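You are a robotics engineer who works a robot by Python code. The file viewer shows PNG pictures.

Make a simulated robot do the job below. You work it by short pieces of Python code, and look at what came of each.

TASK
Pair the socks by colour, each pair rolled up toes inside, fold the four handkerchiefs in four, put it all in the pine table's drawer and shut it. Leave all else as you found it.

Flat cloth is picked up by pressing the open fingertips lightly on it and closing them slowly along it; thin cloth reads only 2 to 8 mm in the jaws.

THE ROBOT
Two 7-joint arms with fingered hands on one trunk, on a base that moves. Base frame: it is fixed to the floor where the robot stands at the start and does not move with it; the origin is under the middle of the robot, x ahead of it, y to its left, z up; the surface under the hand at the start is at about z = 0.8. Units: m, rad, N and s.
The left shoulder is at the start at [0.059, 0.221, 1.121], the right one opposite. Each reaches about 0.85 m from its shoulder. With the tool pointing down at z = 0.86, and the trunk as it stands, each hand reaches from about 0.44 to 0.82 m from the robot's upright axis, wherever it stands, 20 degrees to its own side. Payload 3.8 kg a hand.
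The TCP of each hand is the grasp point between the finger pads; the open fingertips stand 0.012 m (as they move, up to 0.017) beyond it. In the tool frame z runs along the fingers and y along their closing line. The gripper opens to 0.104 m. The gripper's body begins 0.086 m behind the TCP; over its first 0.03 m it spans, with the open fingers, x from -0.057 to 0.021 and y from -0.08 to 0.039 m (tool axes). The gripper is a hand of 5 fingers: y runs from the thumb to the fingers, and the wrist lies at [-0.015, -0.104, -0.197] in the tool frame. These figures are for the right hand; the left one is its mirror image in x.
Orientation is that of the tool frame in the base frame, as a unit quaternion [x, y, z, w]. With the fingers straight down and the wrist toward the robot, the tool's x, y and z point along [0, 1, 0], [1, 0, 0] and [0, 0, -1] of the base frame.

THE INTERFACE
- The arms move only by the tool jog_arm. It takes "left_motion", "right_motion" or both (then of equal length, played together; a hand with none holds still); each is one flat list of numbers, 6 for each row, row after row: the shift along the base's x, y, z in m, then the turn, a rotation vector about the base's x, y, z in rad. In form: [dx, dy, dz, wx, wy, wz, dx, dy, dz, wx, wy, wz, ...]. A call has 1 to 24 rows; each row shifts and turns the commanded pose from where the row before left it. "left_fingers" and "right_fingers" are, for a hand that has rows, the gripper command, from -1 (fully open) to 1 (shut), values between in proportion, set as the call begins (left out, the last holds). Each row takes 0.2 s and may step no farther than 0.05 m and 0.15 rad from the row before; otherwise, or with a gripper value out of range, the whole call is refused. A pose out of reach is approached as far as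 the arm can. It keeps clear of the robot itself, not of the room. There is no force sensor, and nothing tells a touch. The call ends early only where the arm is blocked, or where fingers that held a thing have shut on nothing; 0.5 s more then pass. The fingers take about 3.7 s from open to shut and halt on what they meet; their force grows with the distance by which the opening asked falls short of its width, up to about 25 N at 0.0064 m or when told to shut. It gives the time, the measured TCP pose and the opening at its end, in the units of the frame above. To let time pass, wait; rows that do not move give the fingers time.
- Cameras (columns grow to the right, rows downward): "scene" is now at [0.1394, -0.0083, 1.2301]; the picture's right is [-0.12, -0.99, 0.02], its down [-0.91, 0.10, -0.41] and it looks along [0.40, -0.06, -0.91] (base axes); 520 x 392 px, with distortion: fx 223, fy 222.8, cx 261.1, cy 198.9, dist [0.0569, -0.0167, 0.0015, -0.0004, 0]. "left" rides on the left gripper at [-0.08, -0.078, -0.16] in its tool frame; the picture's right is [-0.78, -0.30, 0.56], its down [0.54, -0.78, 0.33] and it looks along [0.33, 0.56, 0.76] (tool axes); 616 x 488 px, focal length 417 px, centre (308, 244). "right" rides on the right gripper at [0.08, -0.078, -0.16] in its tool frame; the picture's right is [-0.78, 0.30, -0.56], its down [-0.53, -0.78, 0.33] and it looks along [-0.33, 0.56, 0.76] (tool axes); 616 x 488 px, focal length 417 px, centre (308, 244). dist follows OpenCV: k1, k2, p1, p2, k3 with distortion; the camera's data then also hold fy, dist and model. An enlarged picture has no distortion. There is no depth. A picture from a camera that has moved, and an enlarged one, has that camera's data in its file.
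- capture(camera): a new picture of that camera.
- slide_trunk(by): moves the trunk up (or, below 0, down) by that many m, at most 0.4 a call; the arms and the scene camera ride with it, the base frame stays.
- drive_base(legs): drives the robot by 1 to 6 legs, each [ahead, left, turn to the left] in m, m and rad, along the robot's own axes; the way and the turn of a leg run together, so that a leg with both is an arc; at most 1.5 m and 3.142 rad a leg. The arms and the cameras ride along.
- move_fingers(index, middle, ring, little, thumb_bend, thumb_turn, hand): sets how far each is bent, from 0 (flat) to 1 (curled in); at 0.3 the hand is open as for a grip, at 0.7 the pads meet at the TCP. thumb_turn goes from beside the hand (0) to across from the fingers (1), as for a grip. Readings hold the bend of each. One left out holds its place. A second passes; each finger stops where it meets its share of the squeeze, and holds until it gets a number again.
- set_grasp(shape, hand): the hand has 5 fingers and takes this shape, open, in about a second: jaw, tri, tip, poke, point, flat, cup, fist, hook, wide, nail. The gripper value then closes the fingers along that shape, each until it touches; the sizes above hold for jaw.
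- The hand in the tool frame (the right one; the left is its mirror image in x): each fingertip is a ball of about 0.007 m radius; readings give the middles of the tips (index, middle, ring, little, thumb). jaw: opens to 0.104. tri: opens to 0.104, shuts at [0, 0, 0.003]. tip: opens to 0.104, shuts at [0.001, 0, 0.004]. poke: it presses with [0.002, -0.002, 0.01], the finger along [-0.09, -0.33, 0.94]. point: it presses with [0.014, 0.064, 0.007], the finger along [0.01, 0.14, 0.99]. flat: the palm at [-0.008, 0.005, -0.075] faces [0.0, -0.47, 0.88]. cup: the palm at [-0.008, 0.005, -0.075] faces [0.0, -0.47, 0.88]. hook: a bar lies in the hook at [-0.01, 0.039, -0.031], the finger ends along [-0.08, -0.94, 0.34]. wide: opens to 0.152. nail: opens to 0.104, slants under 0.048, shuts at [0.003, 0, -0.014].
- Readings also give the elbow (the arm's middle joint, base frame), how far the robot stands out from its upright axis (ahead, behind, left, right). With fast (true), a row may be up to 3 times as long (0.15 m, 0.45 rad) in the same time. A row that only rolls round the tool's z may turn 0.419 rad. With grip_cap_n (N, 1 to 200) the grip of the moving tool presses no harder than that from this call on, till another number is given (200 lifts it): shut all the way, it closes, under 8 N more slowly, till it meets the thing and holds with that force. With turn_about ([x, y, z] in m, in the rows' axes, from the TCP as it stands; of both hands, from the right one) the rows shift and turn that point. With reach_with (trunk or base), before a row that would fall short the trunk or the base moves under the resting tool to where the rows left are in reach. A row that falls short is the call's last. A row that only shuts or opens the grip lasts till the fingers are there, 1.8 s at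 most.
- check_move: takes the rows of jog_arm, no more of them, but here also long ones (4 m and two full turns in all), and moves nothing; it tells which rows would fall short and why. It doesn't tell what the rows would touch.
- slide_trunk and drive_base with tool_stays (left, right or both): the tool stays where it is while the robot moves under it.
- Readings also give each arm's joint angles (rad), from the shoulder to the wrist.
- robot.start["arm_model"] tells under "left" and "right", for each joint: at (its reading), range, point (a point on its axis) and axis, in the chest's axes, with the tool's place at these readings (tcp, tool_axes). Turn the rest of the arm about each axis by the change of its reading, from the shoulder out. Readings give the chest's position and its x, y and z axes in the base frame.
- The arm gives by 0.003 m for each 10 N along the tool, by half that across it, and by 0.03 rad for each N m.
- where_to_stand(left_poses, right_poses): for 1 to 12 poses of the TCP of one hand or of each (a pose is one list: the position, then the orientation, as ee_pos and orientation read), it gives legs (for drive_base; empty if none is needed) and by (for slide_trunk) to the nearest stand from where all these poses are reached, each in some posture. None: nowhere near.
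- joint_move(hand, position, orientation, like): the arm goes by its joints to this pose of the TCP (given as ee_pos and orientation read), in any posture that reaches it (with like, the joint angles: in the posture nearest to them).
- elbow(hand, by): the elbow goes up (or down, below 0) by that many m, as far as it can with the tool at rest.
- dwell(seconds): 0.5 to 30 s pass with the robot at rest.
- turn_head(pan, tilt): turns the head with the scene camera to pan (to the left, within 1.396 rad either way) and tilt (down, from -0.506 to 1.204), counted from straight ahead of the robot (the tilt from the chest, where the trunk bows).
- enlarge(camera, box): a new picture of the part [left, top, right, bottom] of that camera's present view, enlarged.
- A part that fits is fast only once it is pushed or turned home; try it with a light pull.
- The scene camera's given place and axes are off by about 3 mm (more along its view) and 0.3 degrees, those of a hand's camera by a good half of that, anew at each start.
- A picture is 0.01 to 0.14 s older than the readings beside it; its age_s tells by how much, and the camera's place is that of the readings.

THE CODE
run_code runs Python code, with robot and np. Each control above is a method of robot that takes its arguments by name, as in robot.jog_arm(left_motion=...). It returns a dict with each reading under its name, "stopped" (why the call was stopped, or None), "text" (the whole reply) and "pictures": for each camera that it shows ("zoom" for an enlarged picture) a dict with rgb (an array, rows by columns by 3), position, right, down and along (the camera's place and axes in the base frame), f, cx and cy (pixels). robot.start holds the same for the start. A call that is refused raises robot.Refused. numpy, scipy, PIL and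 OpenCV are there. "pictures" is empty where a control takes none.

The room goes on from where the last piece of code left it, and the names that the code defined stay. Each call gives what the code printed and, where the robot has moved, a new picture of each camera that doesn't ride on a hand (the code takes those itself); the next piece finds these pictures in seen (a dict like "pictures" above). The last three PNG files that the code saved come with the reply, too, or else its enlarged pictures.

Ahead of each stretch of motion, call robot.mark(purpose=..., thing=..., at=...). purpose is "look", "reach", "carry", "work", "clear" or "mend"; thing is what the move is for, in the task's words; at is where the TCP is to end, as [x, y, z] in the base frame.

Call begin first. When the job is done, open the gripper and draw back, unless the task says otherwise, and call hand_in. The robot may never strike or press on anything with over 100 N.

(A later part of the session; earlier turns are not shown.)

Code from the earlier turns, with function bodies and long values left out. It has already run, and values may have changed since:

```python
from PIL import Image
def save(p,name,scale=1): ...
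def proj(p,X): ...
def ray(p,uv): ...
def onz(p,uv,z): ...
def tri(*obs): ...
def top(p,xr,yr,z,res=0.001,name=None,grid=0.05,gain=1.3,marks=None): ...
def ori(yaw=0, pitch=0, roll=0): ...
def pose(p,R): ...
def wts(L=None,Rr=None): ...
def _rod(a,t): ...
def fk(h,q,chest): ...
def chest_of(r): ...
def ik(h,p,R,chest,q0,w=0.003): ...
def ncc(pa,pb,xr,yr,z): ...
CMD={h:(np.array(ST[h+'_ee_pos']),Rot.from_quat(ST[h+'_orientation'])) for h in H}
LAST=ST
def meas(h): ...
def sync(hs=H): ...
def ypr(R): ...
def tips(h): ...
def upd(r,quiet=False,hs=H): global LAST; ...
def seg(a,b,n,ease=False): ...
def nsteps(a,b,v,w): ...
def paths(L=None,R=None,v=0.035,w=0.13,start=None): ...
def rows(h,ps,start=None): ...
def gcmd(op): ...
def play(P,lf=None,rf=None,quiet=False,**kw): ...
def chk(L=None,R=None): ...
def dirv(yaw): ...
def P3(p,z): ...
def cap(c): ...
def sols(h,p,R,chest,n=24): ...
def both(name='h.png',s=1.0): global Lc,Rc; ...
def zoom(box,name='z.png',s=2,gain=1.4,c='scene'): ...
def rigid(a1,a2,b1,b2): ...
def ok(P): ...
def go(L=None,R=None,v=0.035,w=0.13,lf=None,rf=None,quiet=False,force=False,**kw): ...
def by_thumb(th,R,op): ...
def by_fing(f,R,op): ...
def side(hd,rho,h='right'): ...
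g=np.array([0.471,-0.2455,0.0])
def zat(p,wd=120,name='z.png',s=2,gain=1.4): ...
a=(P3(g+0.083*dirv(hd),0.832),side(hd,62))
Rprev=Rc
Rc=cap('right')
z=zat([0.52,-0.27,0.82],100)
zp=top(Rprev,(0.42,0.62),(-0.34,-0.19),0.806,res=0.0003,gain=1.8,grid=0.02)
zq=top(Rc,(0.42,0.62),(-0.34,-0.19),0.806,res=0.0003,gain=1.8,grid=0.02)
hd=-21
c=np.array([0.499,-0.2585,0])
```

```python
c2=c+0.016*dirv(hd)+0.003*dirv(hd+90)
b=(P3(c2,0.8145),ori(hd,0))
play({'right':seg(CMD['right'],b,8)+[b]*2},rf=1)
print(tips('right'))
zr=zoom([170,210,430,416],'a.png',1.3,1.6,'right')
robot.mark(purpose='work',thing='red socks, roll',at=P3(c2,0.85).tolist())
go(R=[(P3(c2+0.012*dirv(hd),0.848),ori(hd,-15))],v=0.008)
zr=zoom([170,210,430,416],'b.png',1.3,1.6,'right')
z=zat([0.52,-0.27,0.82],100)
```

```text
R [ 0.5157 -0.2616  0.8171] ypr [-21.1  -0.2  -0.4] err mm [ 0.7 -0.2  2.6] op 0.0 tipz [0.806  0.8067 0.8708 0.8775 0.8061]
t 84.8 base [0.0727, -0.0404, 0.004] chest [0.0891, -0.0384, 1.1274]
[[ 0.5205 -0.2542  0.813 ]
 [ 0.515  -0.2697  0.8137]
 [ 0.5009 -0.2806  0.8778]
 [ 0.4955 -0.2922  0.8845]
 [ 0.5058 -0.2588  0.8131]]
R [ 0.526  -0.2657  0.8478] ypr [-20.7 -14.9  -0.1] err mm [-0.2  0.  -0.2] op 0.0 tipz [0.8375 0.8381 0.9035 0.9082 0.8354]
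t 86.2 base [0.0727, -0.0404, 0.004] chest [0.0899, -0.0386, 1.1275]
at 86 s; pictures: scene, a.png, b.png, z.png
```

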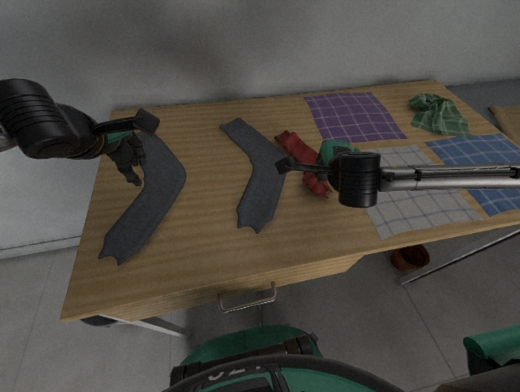

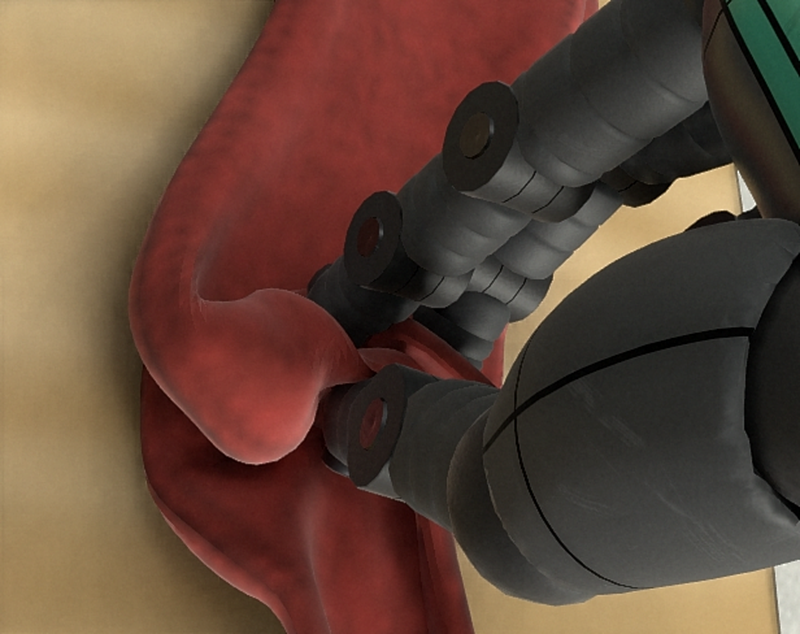

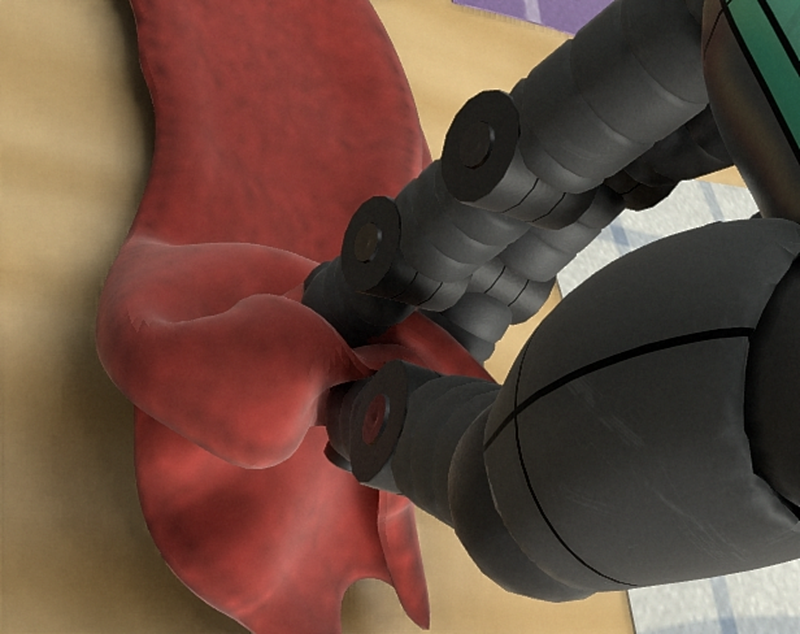

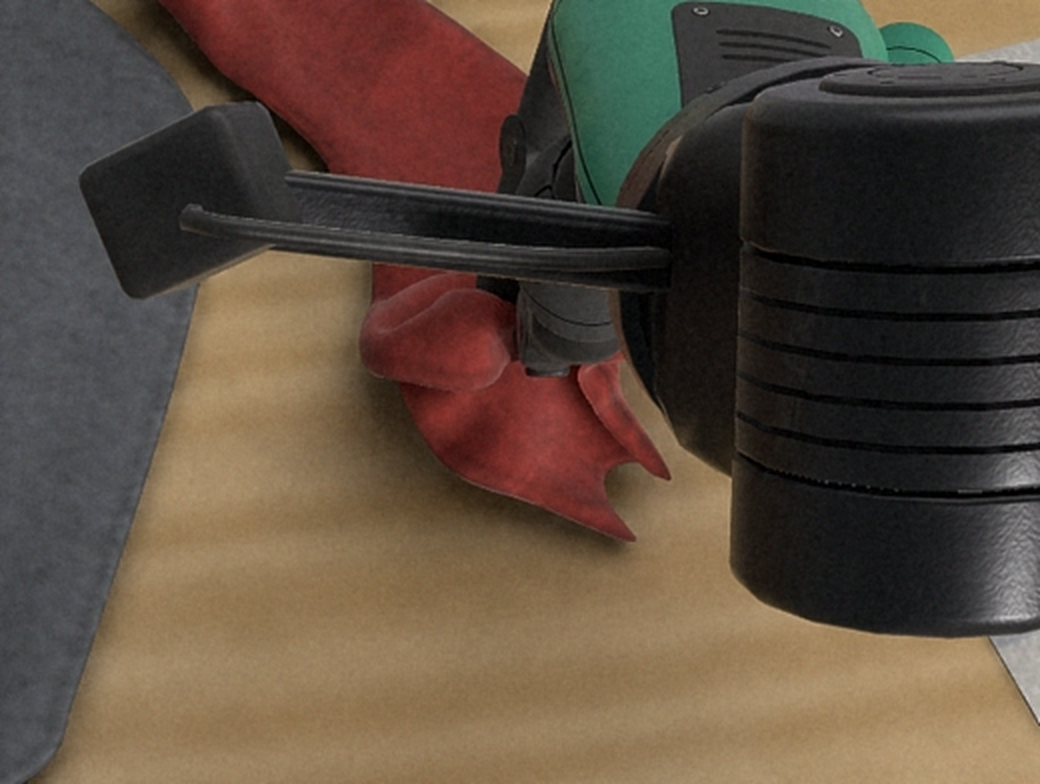

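```python
print(tri((zr,np.array([428,628])/1.3),(z,np.array([669,479])/2)))
print(tri((zr,np.array([365,578])/1.3),(z,np.array([622,464])/2)))
print(tri((zr,np.array([262,468])/1.3),(z,np.array([465,391])/2)))
print(tri((zr,np.array([97,330])/1.3),(z,np.array([360,340])/2)))
print(tips('right'))
Rc=cap('right'); save(Rc,'r.png',1.5)
z=zat([0.58,-0.27,0.82],160)
```

```text
(array([ 0.4986, -0.3006,  0.8063]), [0.0018739531494850238, 0.0018739531494849236])
(array([ 0.509 , -0.2944,  0.7992]), [0.002398422918925283, 0.002398422918925334])
(array([ 0.5077, -0.2447,  0.8415]), [0.0012305346796646394, 0.0012305346796647725])
(array([ 0.5249, -0.2234,  0.8411]), [0.003558467630492961, 0.0035584676304928537])
[[ 0.5324 -0.2582  0.8445]
 [ 0.5272 -0.2746  0.8451]
 [ 0.4973 -0.2817  0.9105]
 [ 0.4901 -0.2915  0.9152]
 [ 0.5163 -0.263   0.8424]]
at 86 s; pictures: r.png, z.png
```

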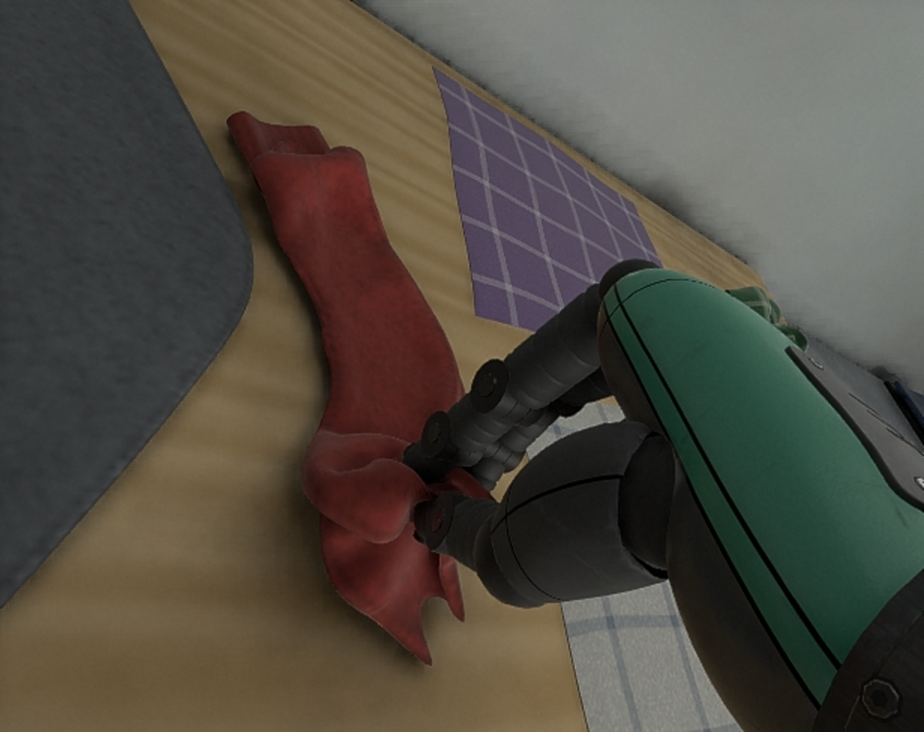

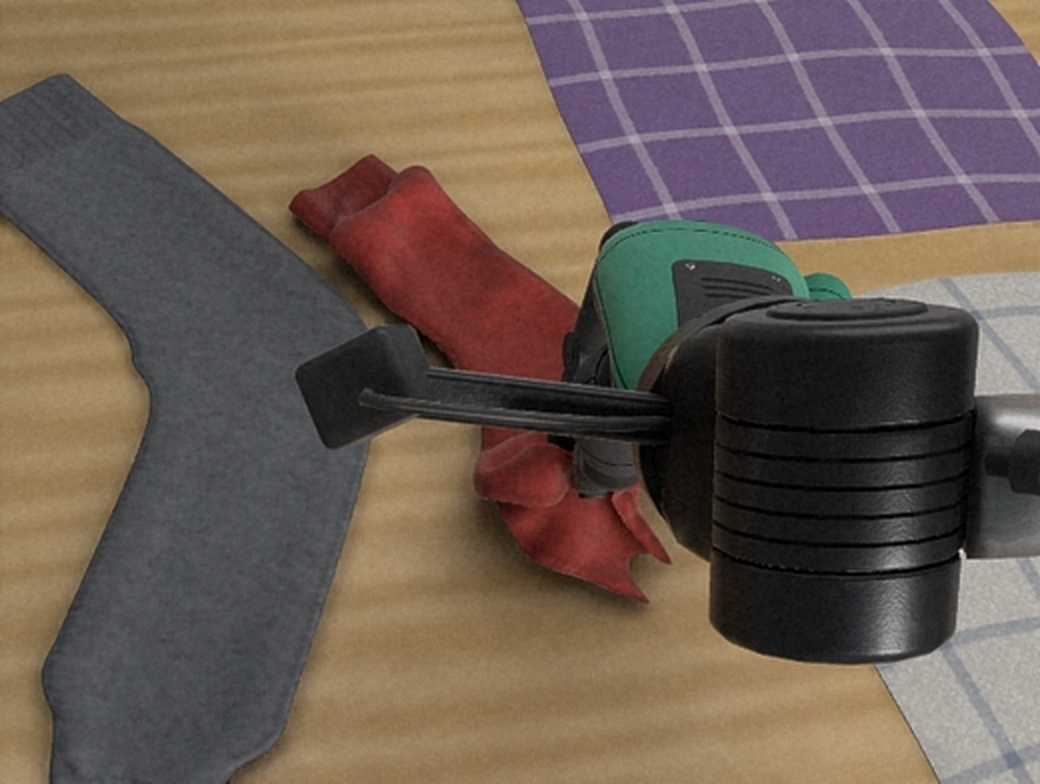

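```python
go(R=[([0.545,-0.266,0.873],ori(-5,-25))],v=0.01)
Rc=cap('right'); zr=zoom([150,240,450,478],'a.png',1.5,1.6,'right')
z=zat([0.55,-0.27,0.83],120)
```

```text
R [ 0.5453 -0.2666  0.8725] ypr [ -4.6 -24.7  -0.5] err mm [ 0.3 -0.6 -0.5] op 0.0 tipz [0.8628 0.8636 0.9238 0.928  0.8589]
t 87.4 base [0.0727, -0.0404, 0.004] chest [0.0897, -0.0388, 1.1275]
at 87 s; pictures: scene, a.png, z.png
```

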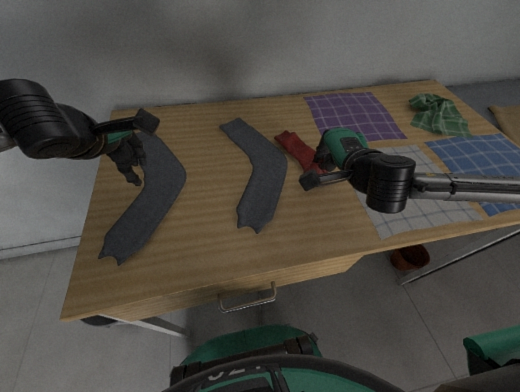

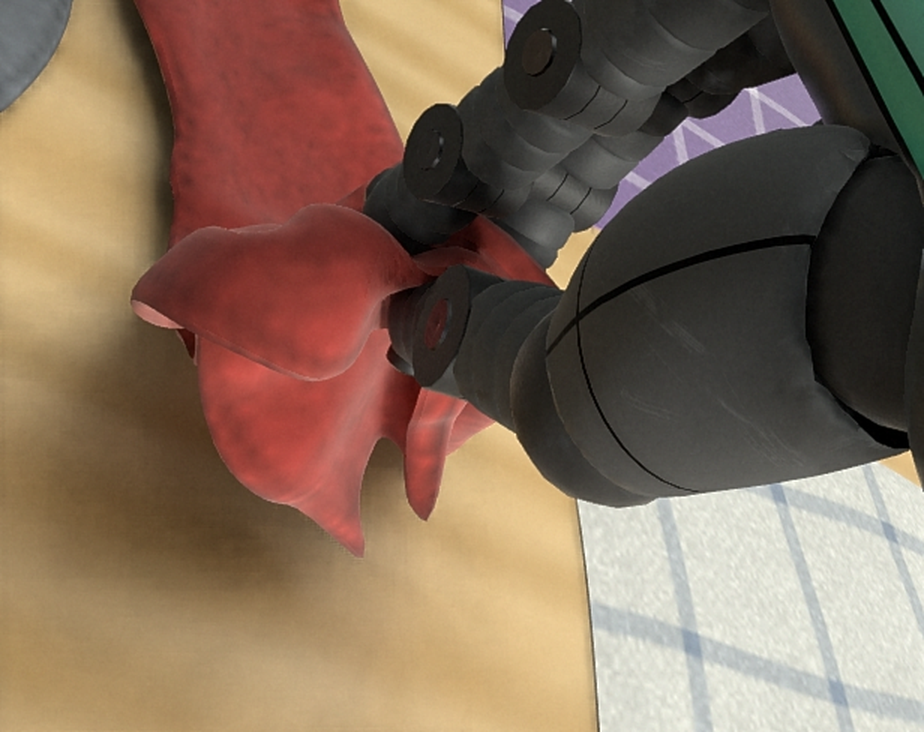

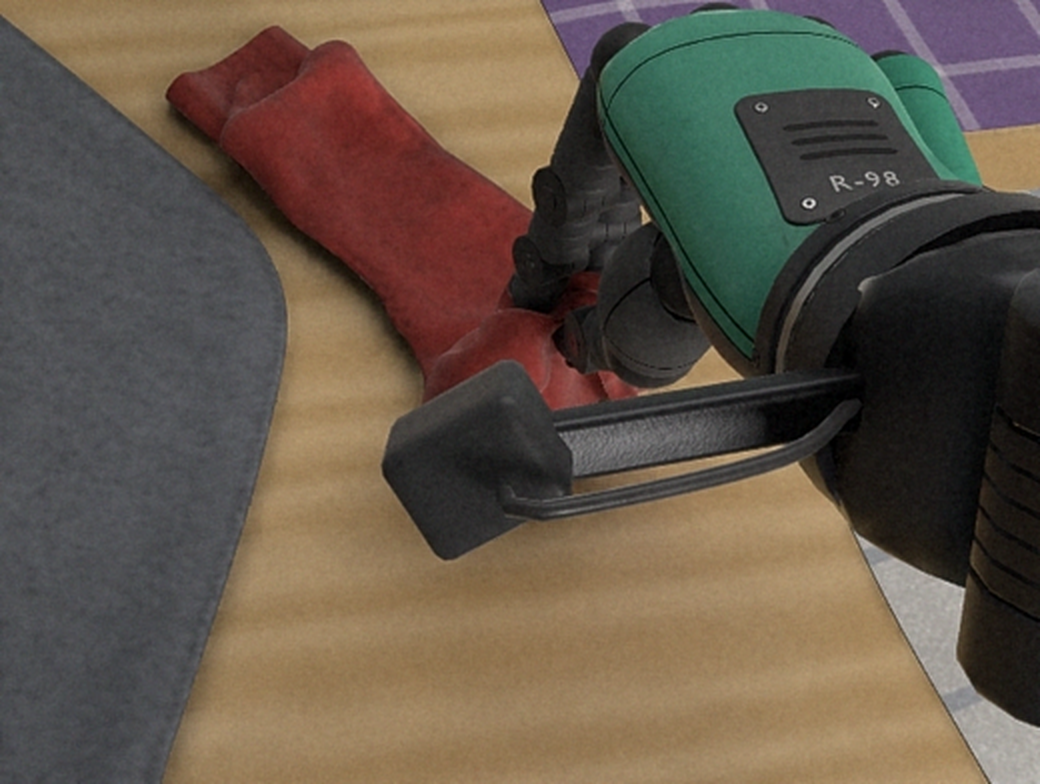

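```python
go(R=[([0.54,-0.267,0.856],ori(0,-36)),([0.522,-0.27,0.838],ori(3,-38)),([0.503,-0.272,0.822],ori(5,-38))],v=0.007)
print(tips('right'),LAST['right_joint angles'])
Rc=cap('right'); zr=zoom([130,200,430,438],'a.png',1.5,1.6,'right')
z=zat([0.55,-0.27,0.83],120)
```

```text
R [ 0.503  -0.2726  0.822 ] ypr [  5.  -38.2  -0.3] err mm [ 0.  -0.6  0. ] op 0.0 tipz [0.8133 0.8142 0.8642 0.8673 0.8067]
t 90.0 base [0.0728, -0.0404, 0.004] chest [0.0899, -0.0386, 1.1275]
[[ 0.5066 -0.263   0.8203]
 [ 0.5086 -0.2801  0.8212]
 [ 0.4609 -0.3013  0.8712]
 [ 0.4571 -0.3133  0.8743]
 [ 0.4971 -0.2739  0.8137]] [1.295, 1.496, -2.011, 2.429, -0.766, -1.007, 2.002]
at 90 s; pictures: scene, a.png, z.png
```

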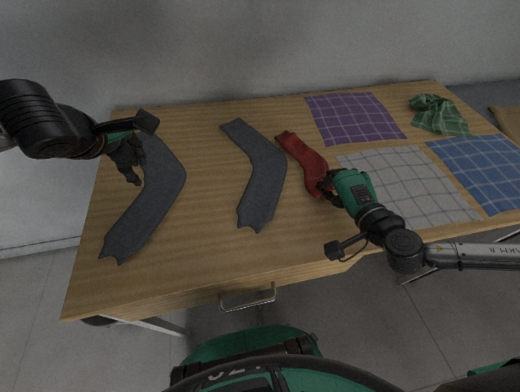

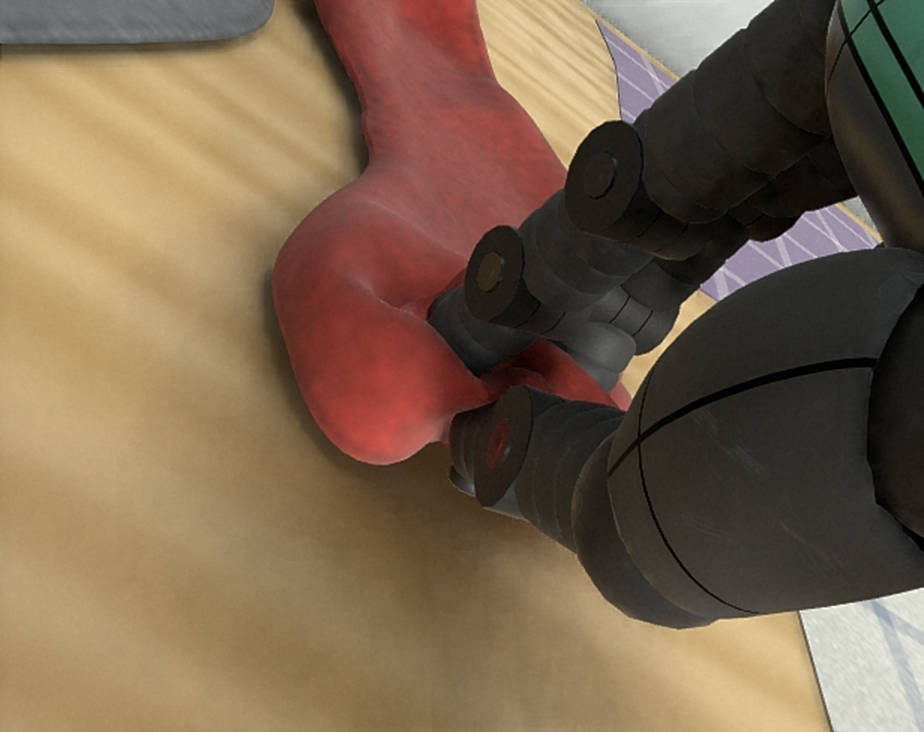

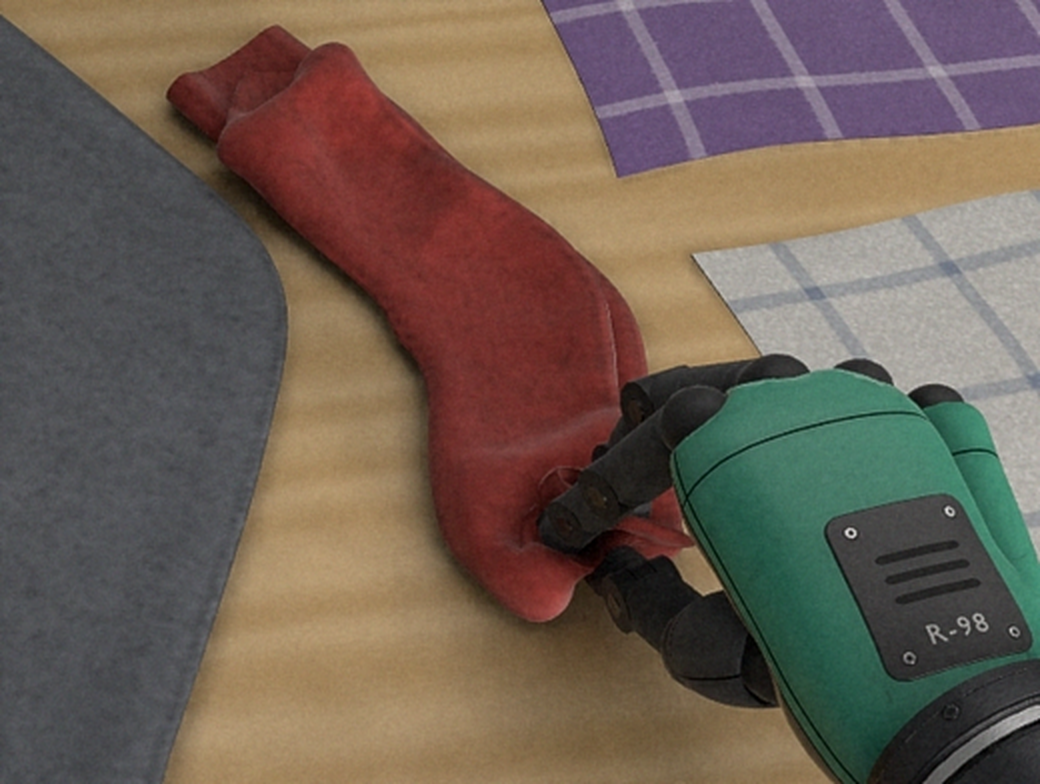

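```python
robot.mark(purpose='clear',thing='red socks',at=[0.53,-0.275,0.875])
b=(np.array([0.501,-0.272,0.826]),ori(5,-35))
play({'right':seg(CMD['right'],b,4)},rf=gcmd(0.022))
zr=zoom([130,200,430,438],'b.png',1.0,1.6,'right')
go(R=[([0.497,-0.272,0.85],ori(5,-22)),([0.52,-0.275,0.882],ori(3,10))],v=0.015,rf=gcmd(0.07))
Rc=cap('right'); zr=zoom([100,160,460,445],'a.png',1.5,1.6,'right')
z=zat([0.55,-0.27,0.83],120)
```

```text
R [ 0.5017 -0.2724  0.8254] ypr [  5.1 -35.2  -0.3] err mm [ 0.7 -0.4 -0.6] op 0.022 tipz [0.825  0.8259 0.8618 0.8664 0.8054]
t 91.3 base [0.0727, -0.0404, 0.004] chest [0.0899, -0.0387, 1.1275]
CHECK: right hand would fall short: row 2 (row 2: joint 4 at its end (1 is at the shoulder); short by 0.012 m and 0.105 rad; another posture of the arm reaches the last pose; with reach_with the robot looks for a place from which the rows are in reach)
Traceback (most recent call last):
  File "code41", line 5, in <module>
    go(R=[([0.497,-0.272,0.85],ori(5,-22)),([0.52,-0.275,0.882],ori(3,10))],v=0.015,rf=gcmd(0.07))
    ~~^^^^^^^^^^^^^^^^^^^^^^^^^^^^^^^^^^^^^^^^^^^^^^^^^^^^^^^^^^^^^^^^^^^^^^^^^^^^^^^^^^^^^^^^^^^^
  File "code16", line 12, in go
    if not force and not ok(P): raise RuntimeError('out of reach')
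                                ^^^^^^^^^^^^^^^^^^^^^^^^^^^^^^^^^^
RuntimeError: out of reach
at 91 s; pictures: scene, b.png
```

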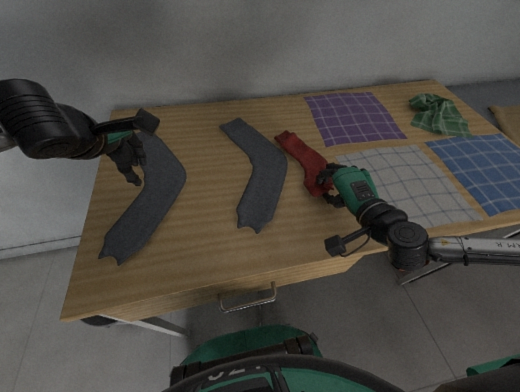

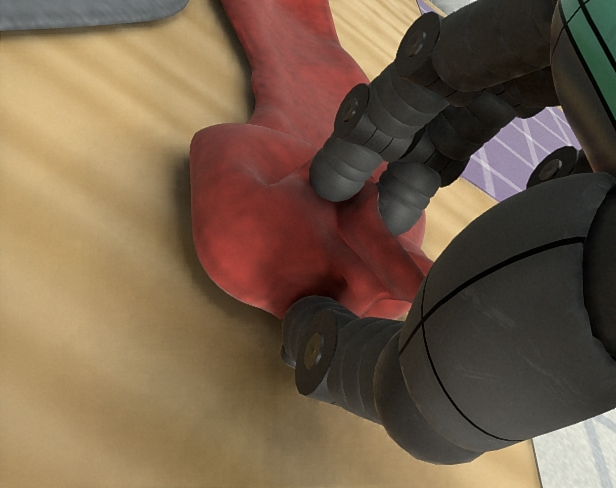

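```python
go(R=[([0.508,-0.273,0.831],ori(5,-14)),([0.512,-0.274,0.852],ori(5,3)),([0.53,-0.277,0.88],ori(3,14))],v=0.015,rf=gcmd(0.07))
Rc=cap('right'); zr=zoom([100,160,460,445],'a.png',1.5,1.6,'right')
z=zat([0.55,-0.27,0.83],120)
```

```text
R [ 0.5303 -0.2776  0.8798] ypr [ 3.3 13.9 -0.3] err mm [ 0.3 -0.6 -0.2] op 0.0719 tipz [0.8587 0.8591 0.9296 0.9353 0.881 ]
t 93.6 base [0.0728, -0.0404, 0.004] chest [0.0904, -0.0385, 1.1262]
at 94 s; pictures: scene, a.png, z.png
```

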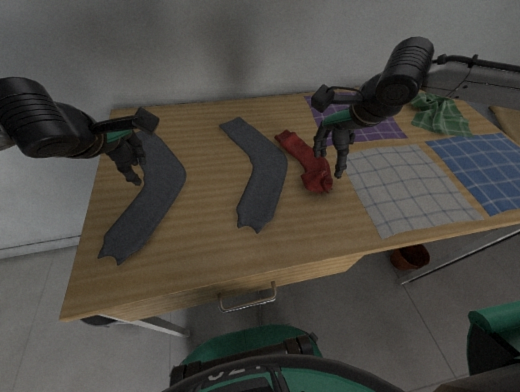

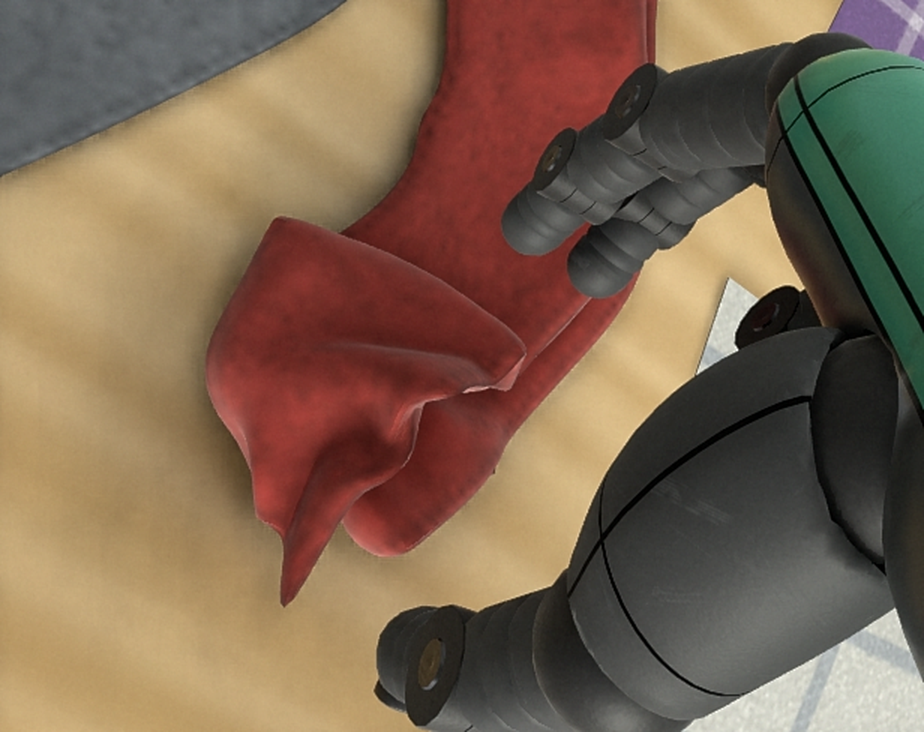

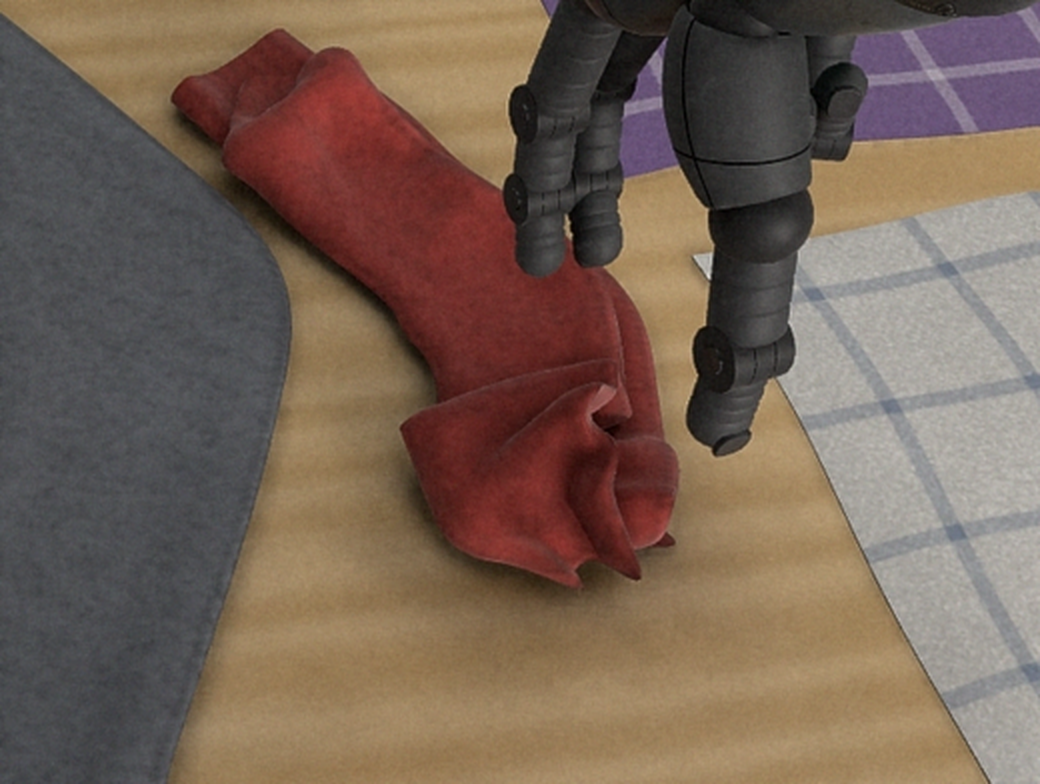

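```python
for n,a,b in [('spikeR',(285,605),(639,579)),('spikeL',(258,517),(580,589)),('pleatL',(277,217),(401,428)),('pleatR',(524,352),(617,360)),('top',(420,405),(600,385)),('lofold',(390,556),(655,545)),('leftbulge',(208,370),(450,540))]:
    print(n,tri((zr,np.array(a)/1.5),(z,np.array(b)/2)))
zp=top(z,(0.44,0.74),(-0.35,-0.19),0.81,res=0.0004,gain=1.8,grid=0.02);zq=top(Rc,(0.44,0.74),(-0.35,-0.19),0.81,res=0.0004,gain=1.8,grid=0.02)
Image.fromarray(np.hstack([zp,zq])).save('t0.png')
```

```text
spikeR (array([ 0.4829, -0.2768,  0.8305]), [0.0011522095072784334, 0.0011522095072785108])
spikeL (array([ 0.4947, -0.2684,  0.8118]), [0.0021477623511260147, 0.0021477623511260866])
pleatL (array([ 0.5485, -0.2315,  0.8255]), [0.0011090915020720992, 0.0011090915020720515])
pleatR (array([ 0.5533, -0.2941,  0.8367]), [0.0021954098614607506, 0.0021954098614607735])
top (array([ 0.5249, -0.2704,  0.8622]), [0.002936361028321792, 0.00293636102832169])
lofold (array([ 0.5028, -0.2957,  0.8155]), [0.0007174163437108883, 0.0007174163437109623])
leftbulge (array([ 0.5156, -0.239 ,  0.8136]), [0.00019422035970136415, 0.00019422035970127383])
at 94 s; pictures: t0.png
```

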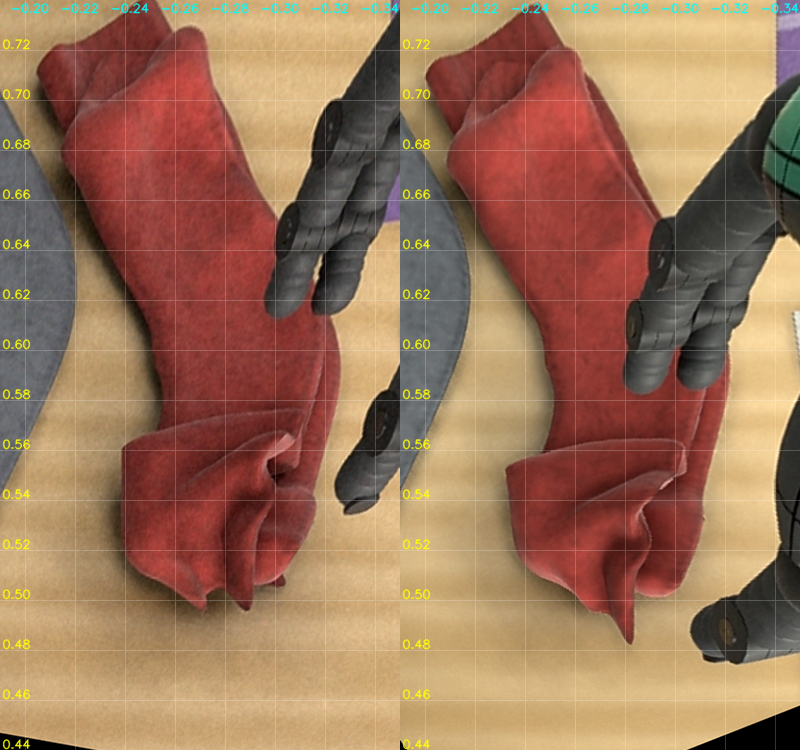

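```python
robot.mark(purpose='mend',thing='red sock, bunched toe',at=[0.492,-0.273,0.829])
go(R=[([0.492,-0.273,0.875],ori(75,0)),([0.492,-0.273,0.829],ori(75,0))],v=[0.03,0.012],w=0.14,rf=gcmd(0.036))
print(tips('right'))
Rc=cap('right'); zr=zoom([170,240,450,462],'a.png',1.3,1.6,'right')
z=zat([0.52,-0.27,0.83],100)
```

```text
R [ 0.4919 -0.2728  0.8288] ypr [75.2  0.2 -0.3] err mm [-0.1  0.2 -0.2] op 0.036 tipz [0.8187 0.8177 0.8786 0.8838 0.8191]
t 97.4 base [0.0727, -0.0404, 0.004] chest [0.0901, -0.0385, 1.1267]
[[ 0.4914 -0.2466  0.8257]
 [ 0.5066 -0.251   0.8247]
 [ 0.5145 -0.2856  0.8856]
 [ 0.5255 -0.2895  0.8908]
 [ 0.4855 -0.2984  0.8261]]
at 97 s; pictures: scene, a.png, z.png
```

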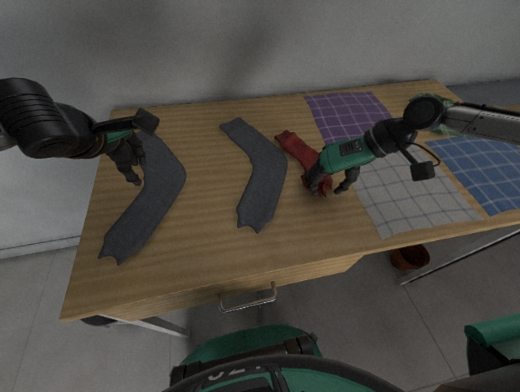

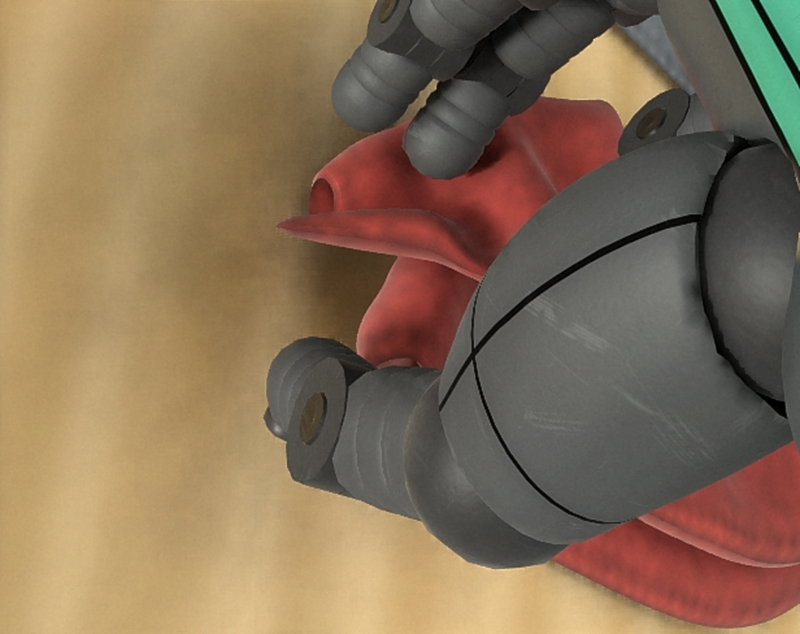

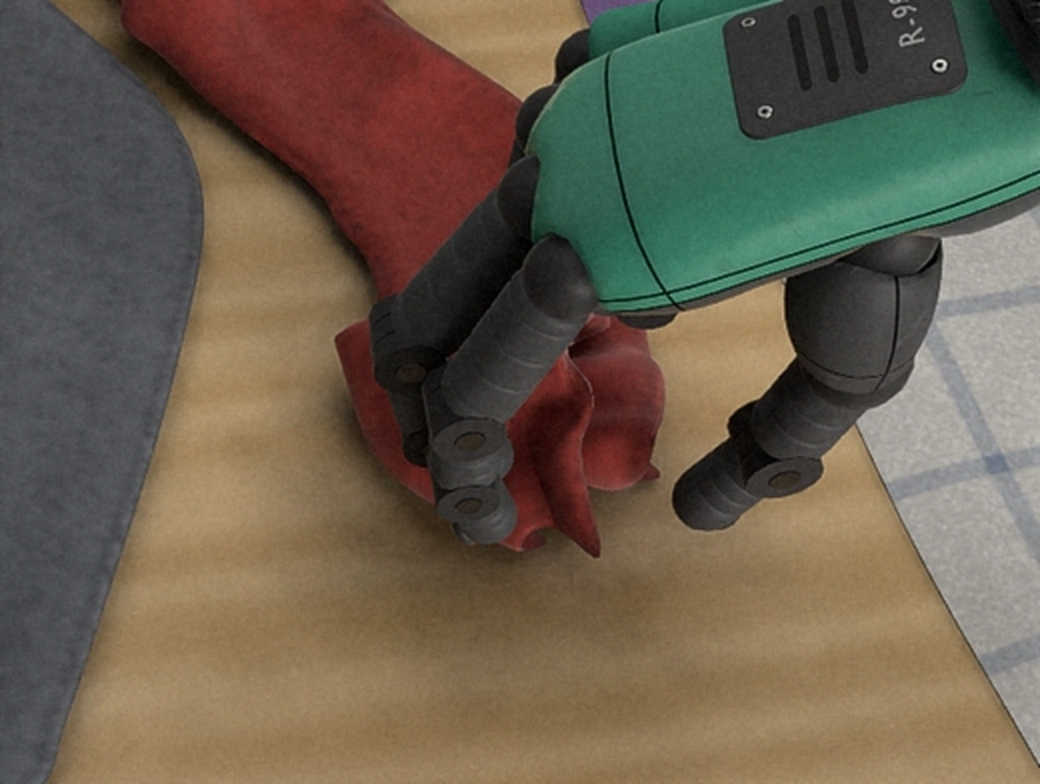

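```python
b=(np.array([0.498,-0.274,0.831]),ori(75,0))
play({'right':seg(CMD['right'],b,3)+[b]*5},rf=1)
go(R=[([0.475,-0.266,0.832],ori(72,-15)),([0.448,-0.256,0.824],ori(68,-30))],v=0.008)
Rc=cap('right'); zr=zoom([170,240,450,462],'a.png',1.3,1.6,'right')
z=zat([0.55,-0.27,0.83],150)
```

```text
R [ 0.4984 -0.2734  0.8305] ypr [75.2  0.2 -0.3] err mm [ 0.4  0.6 -0.5] op 0.0 tipz [0.8201 0.8186 0.8803 0.8855 0.8183]
t 99.5 base [0.0727, -0.0404, 0.004] chest [0.0901, -0.0385, 1.1267]
R [ 0.4488 -0.256   0.824 ] ypr [ 68.3 -29.6  -0.3] err mm [0.8 0.  0. ] op 0.0 tipz [0.8154 0.8158 0.866  0.8701 0.8136]
t 101.6 base [0.0727, -0.0404, 0.004] chest [0.0902, -0.0386, 1.1267]
at 102 s; pictures: scene, a.png, z.png
```

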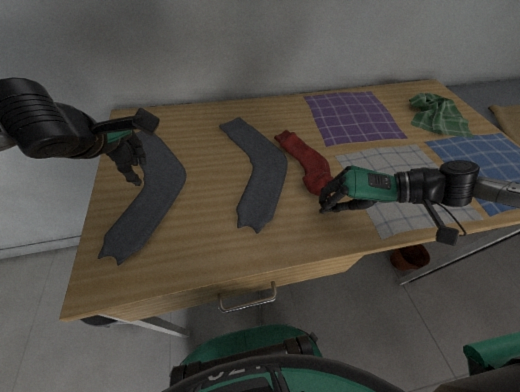

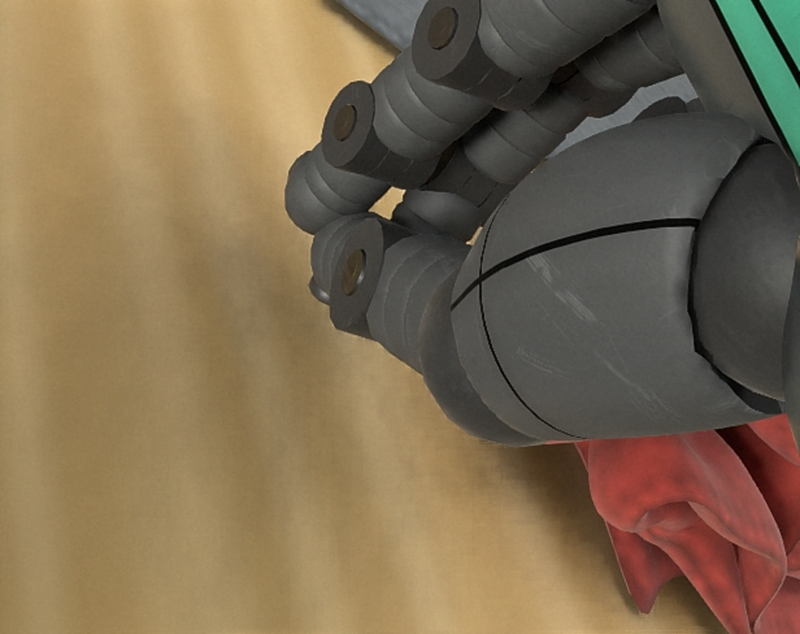

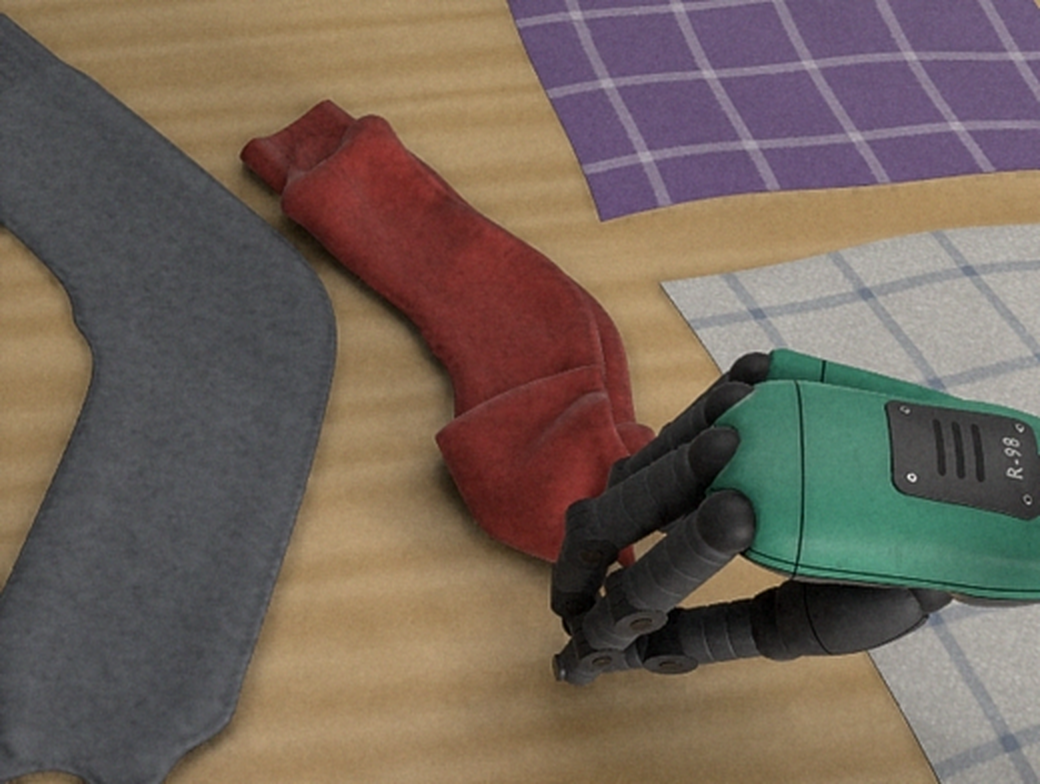

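```python
go(R=[([0.47,-0.265,0.865],ori(55,-12)),([0.51,-0.275,0.89],ori(5,5))],v=0.03,w=0.14,rf=-1)
upd(robot.set_grasp(shape='jaw',hand='right'),True)
Rc=cap('right'); zr=zoom([100,160,460,445],'a.png',1.5,1.6,'right')
z=zat([0.55,-0.27,0.83],110)
```

```text
R [ 0.5109 -0.2747  0.8911] ypr [ 4.8  4.8 -0.5] err mm [0.9 0.3 1.1] op 0.0986 tipz [0.8762 0.8757 0.9404 0.9471 0.8865]
t 104.1 base [0.0728, -0.0404, 0.004] chest [0.0903, -0.0384, 1.1267]
at 105 s; pictures: scene, a.png, z.png
```

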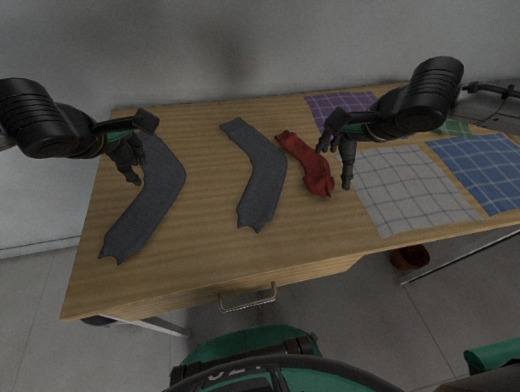

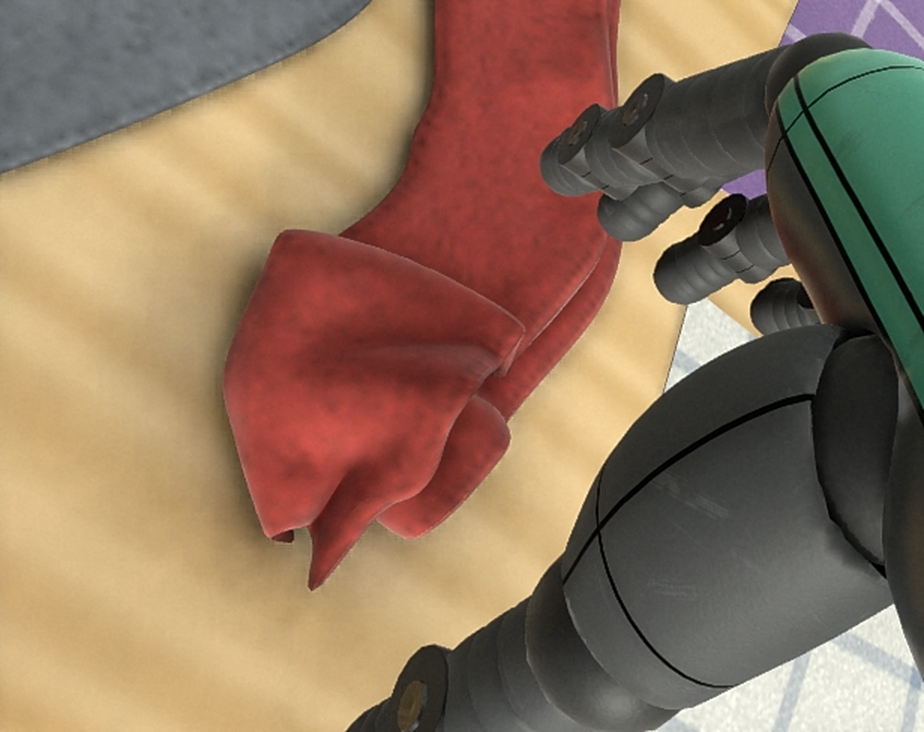

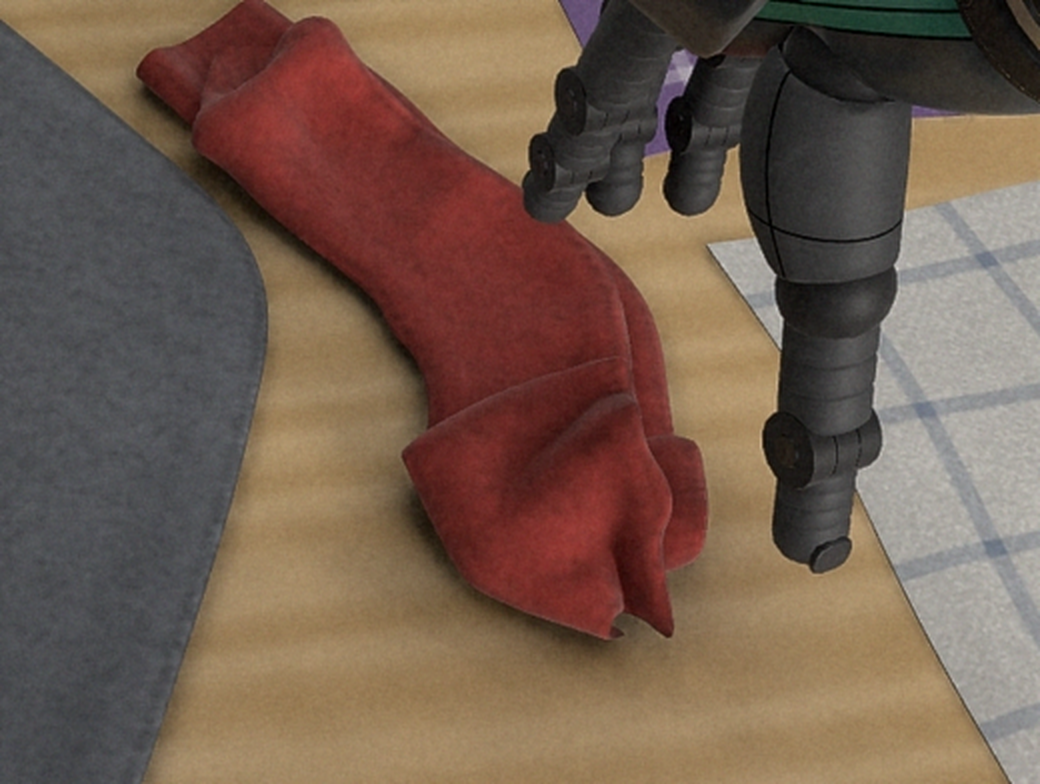

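```python
print(tri((zr,np.array([313,590])/1.5),(z,np.array([671,637])/2)),tri((zr,np.array([275,540])/1.5),(z,np.array([613,638])/2)),tri((zr,np.array([410,538])/1.5),(z,np.array([680,566])/2)))
Rw=ori(-8,25); op=0.07
def fpt(f,R,op,h='right'):
    # f: point midway between index and middle tip centres
    sx=-0.0025 if h=='right' else 0.0025
    return np.asarray(f,float)-R.apply([sx,(op/2+0.007),0.004])
f0=np.array([0.492,-0.273,0.0])
robot.mark(purpose='mend',thing='red sock, pleat',at=fpt([0.445,-0.253,0.811],Rw,op).tolist())
go(R=[(fpt(P3(f0,0.865),Rw,op),Rw),(fpt(P3(f0,0.8115),Rw,op),Rw)],v=[0.02,0.009],rf=gcmd(op))
print(tips('right'))
zr=zoom([170,200,450,422],'a.png',1.3,1.6,'right')
```

```text
(array([ 0.4789, -0.2841,  0.8185]), [0.0016366354922341107, 0.0016366354922341193]) (array([ 0.4841, -0.2722,  0.8138]), [0.0016866752427328344, 0.0016866752427328693]) (array([ 0.5017, -0.2989,  0.8141]), [0.00021013389652426017, 0.0002101338965242283])
R [ 0.4564 -0.2643  0.8333] ypr [-7.7 25.1 -0.1] err mm [0.1 1.2 0.4] op 0.0702 tipz [0.8054 0.8054 0.8081 0.8197 0.8415]
t 107.6 base [0.0727, -0.0404, 0.004] chest [0.0902, -0.0385, 1.1262]
[[ 0.4929 -0.2634  0.8124]
 [ 0.4905 -0.2802  0.8124]
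 [ 0.4914 -0.2954  0.8151]
 [ 0.4955 -0.3128  0.8267]
 [ 0.4159 -0.2587  0.8485]]
at 108 s; pictures: scene, a.png
```

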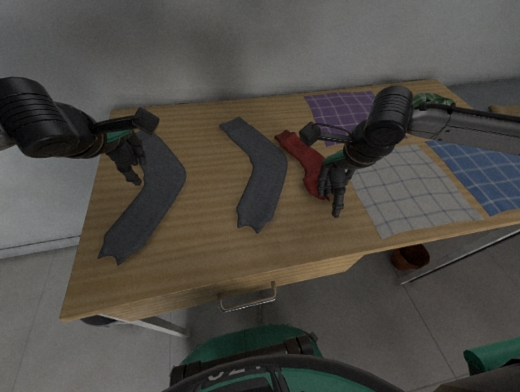

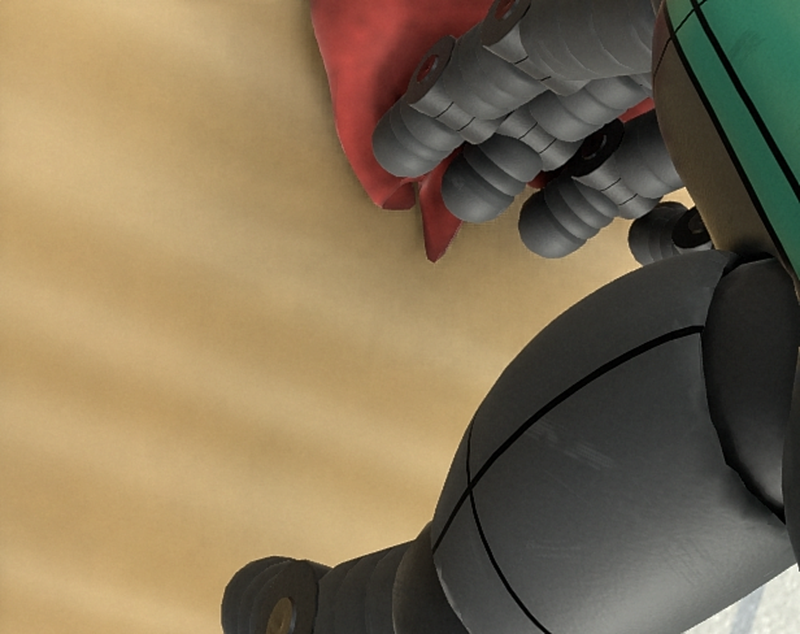

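```python
f1=np.array([0.447,-0.252,0])
go(R=[(fpt(P3(f0,0.8082),Rw,op),Rw),(fpt(P3(f1,0.8082),Rw,op),Rw)],v=[0.004,0.007])
zr=zoom([170,130,450,352],'b.png',1.3,1.6,'right')
go(R=[(fpt(P3(f1,0.83),Rw,op),Rw),([0.50,-0.275,0.89],ori(-8,15))],v=[0.015,0.03])
Rc=cap('right'); zr=zoom([100,160,460,445],'a.png',1.5,1.6,'right')
z=zat([0.55,-0.27,0.83],130)
```

```text
R [ 0.4128 -0.2437  0.8316] ypr [-7.6 24.8  0.1] err mm [1.5 0.8 2. ] op 0.0696 tipz [0.8035 0.8039 0.8065 0.8181 0.8396]
t 109.9 base [0.0727, -0.0404, 0.004] chest [0.0902, -0.0384, 1.1262]
R [ 0.5009 -0.274   0.8908] ypr [-7.7 15.3 -0.1] err mm [0.9 1.  0.8] op 0.0696 tipz [0.8697 0.8693 0.8724 0.8849 0.8918]
t 111.5 base [0.0727, -0.0404, 0.004] chest [0.0904, -0.0386, 1.1265]
at 112 s; pictures: scene, b.png, a.png, z.png
```

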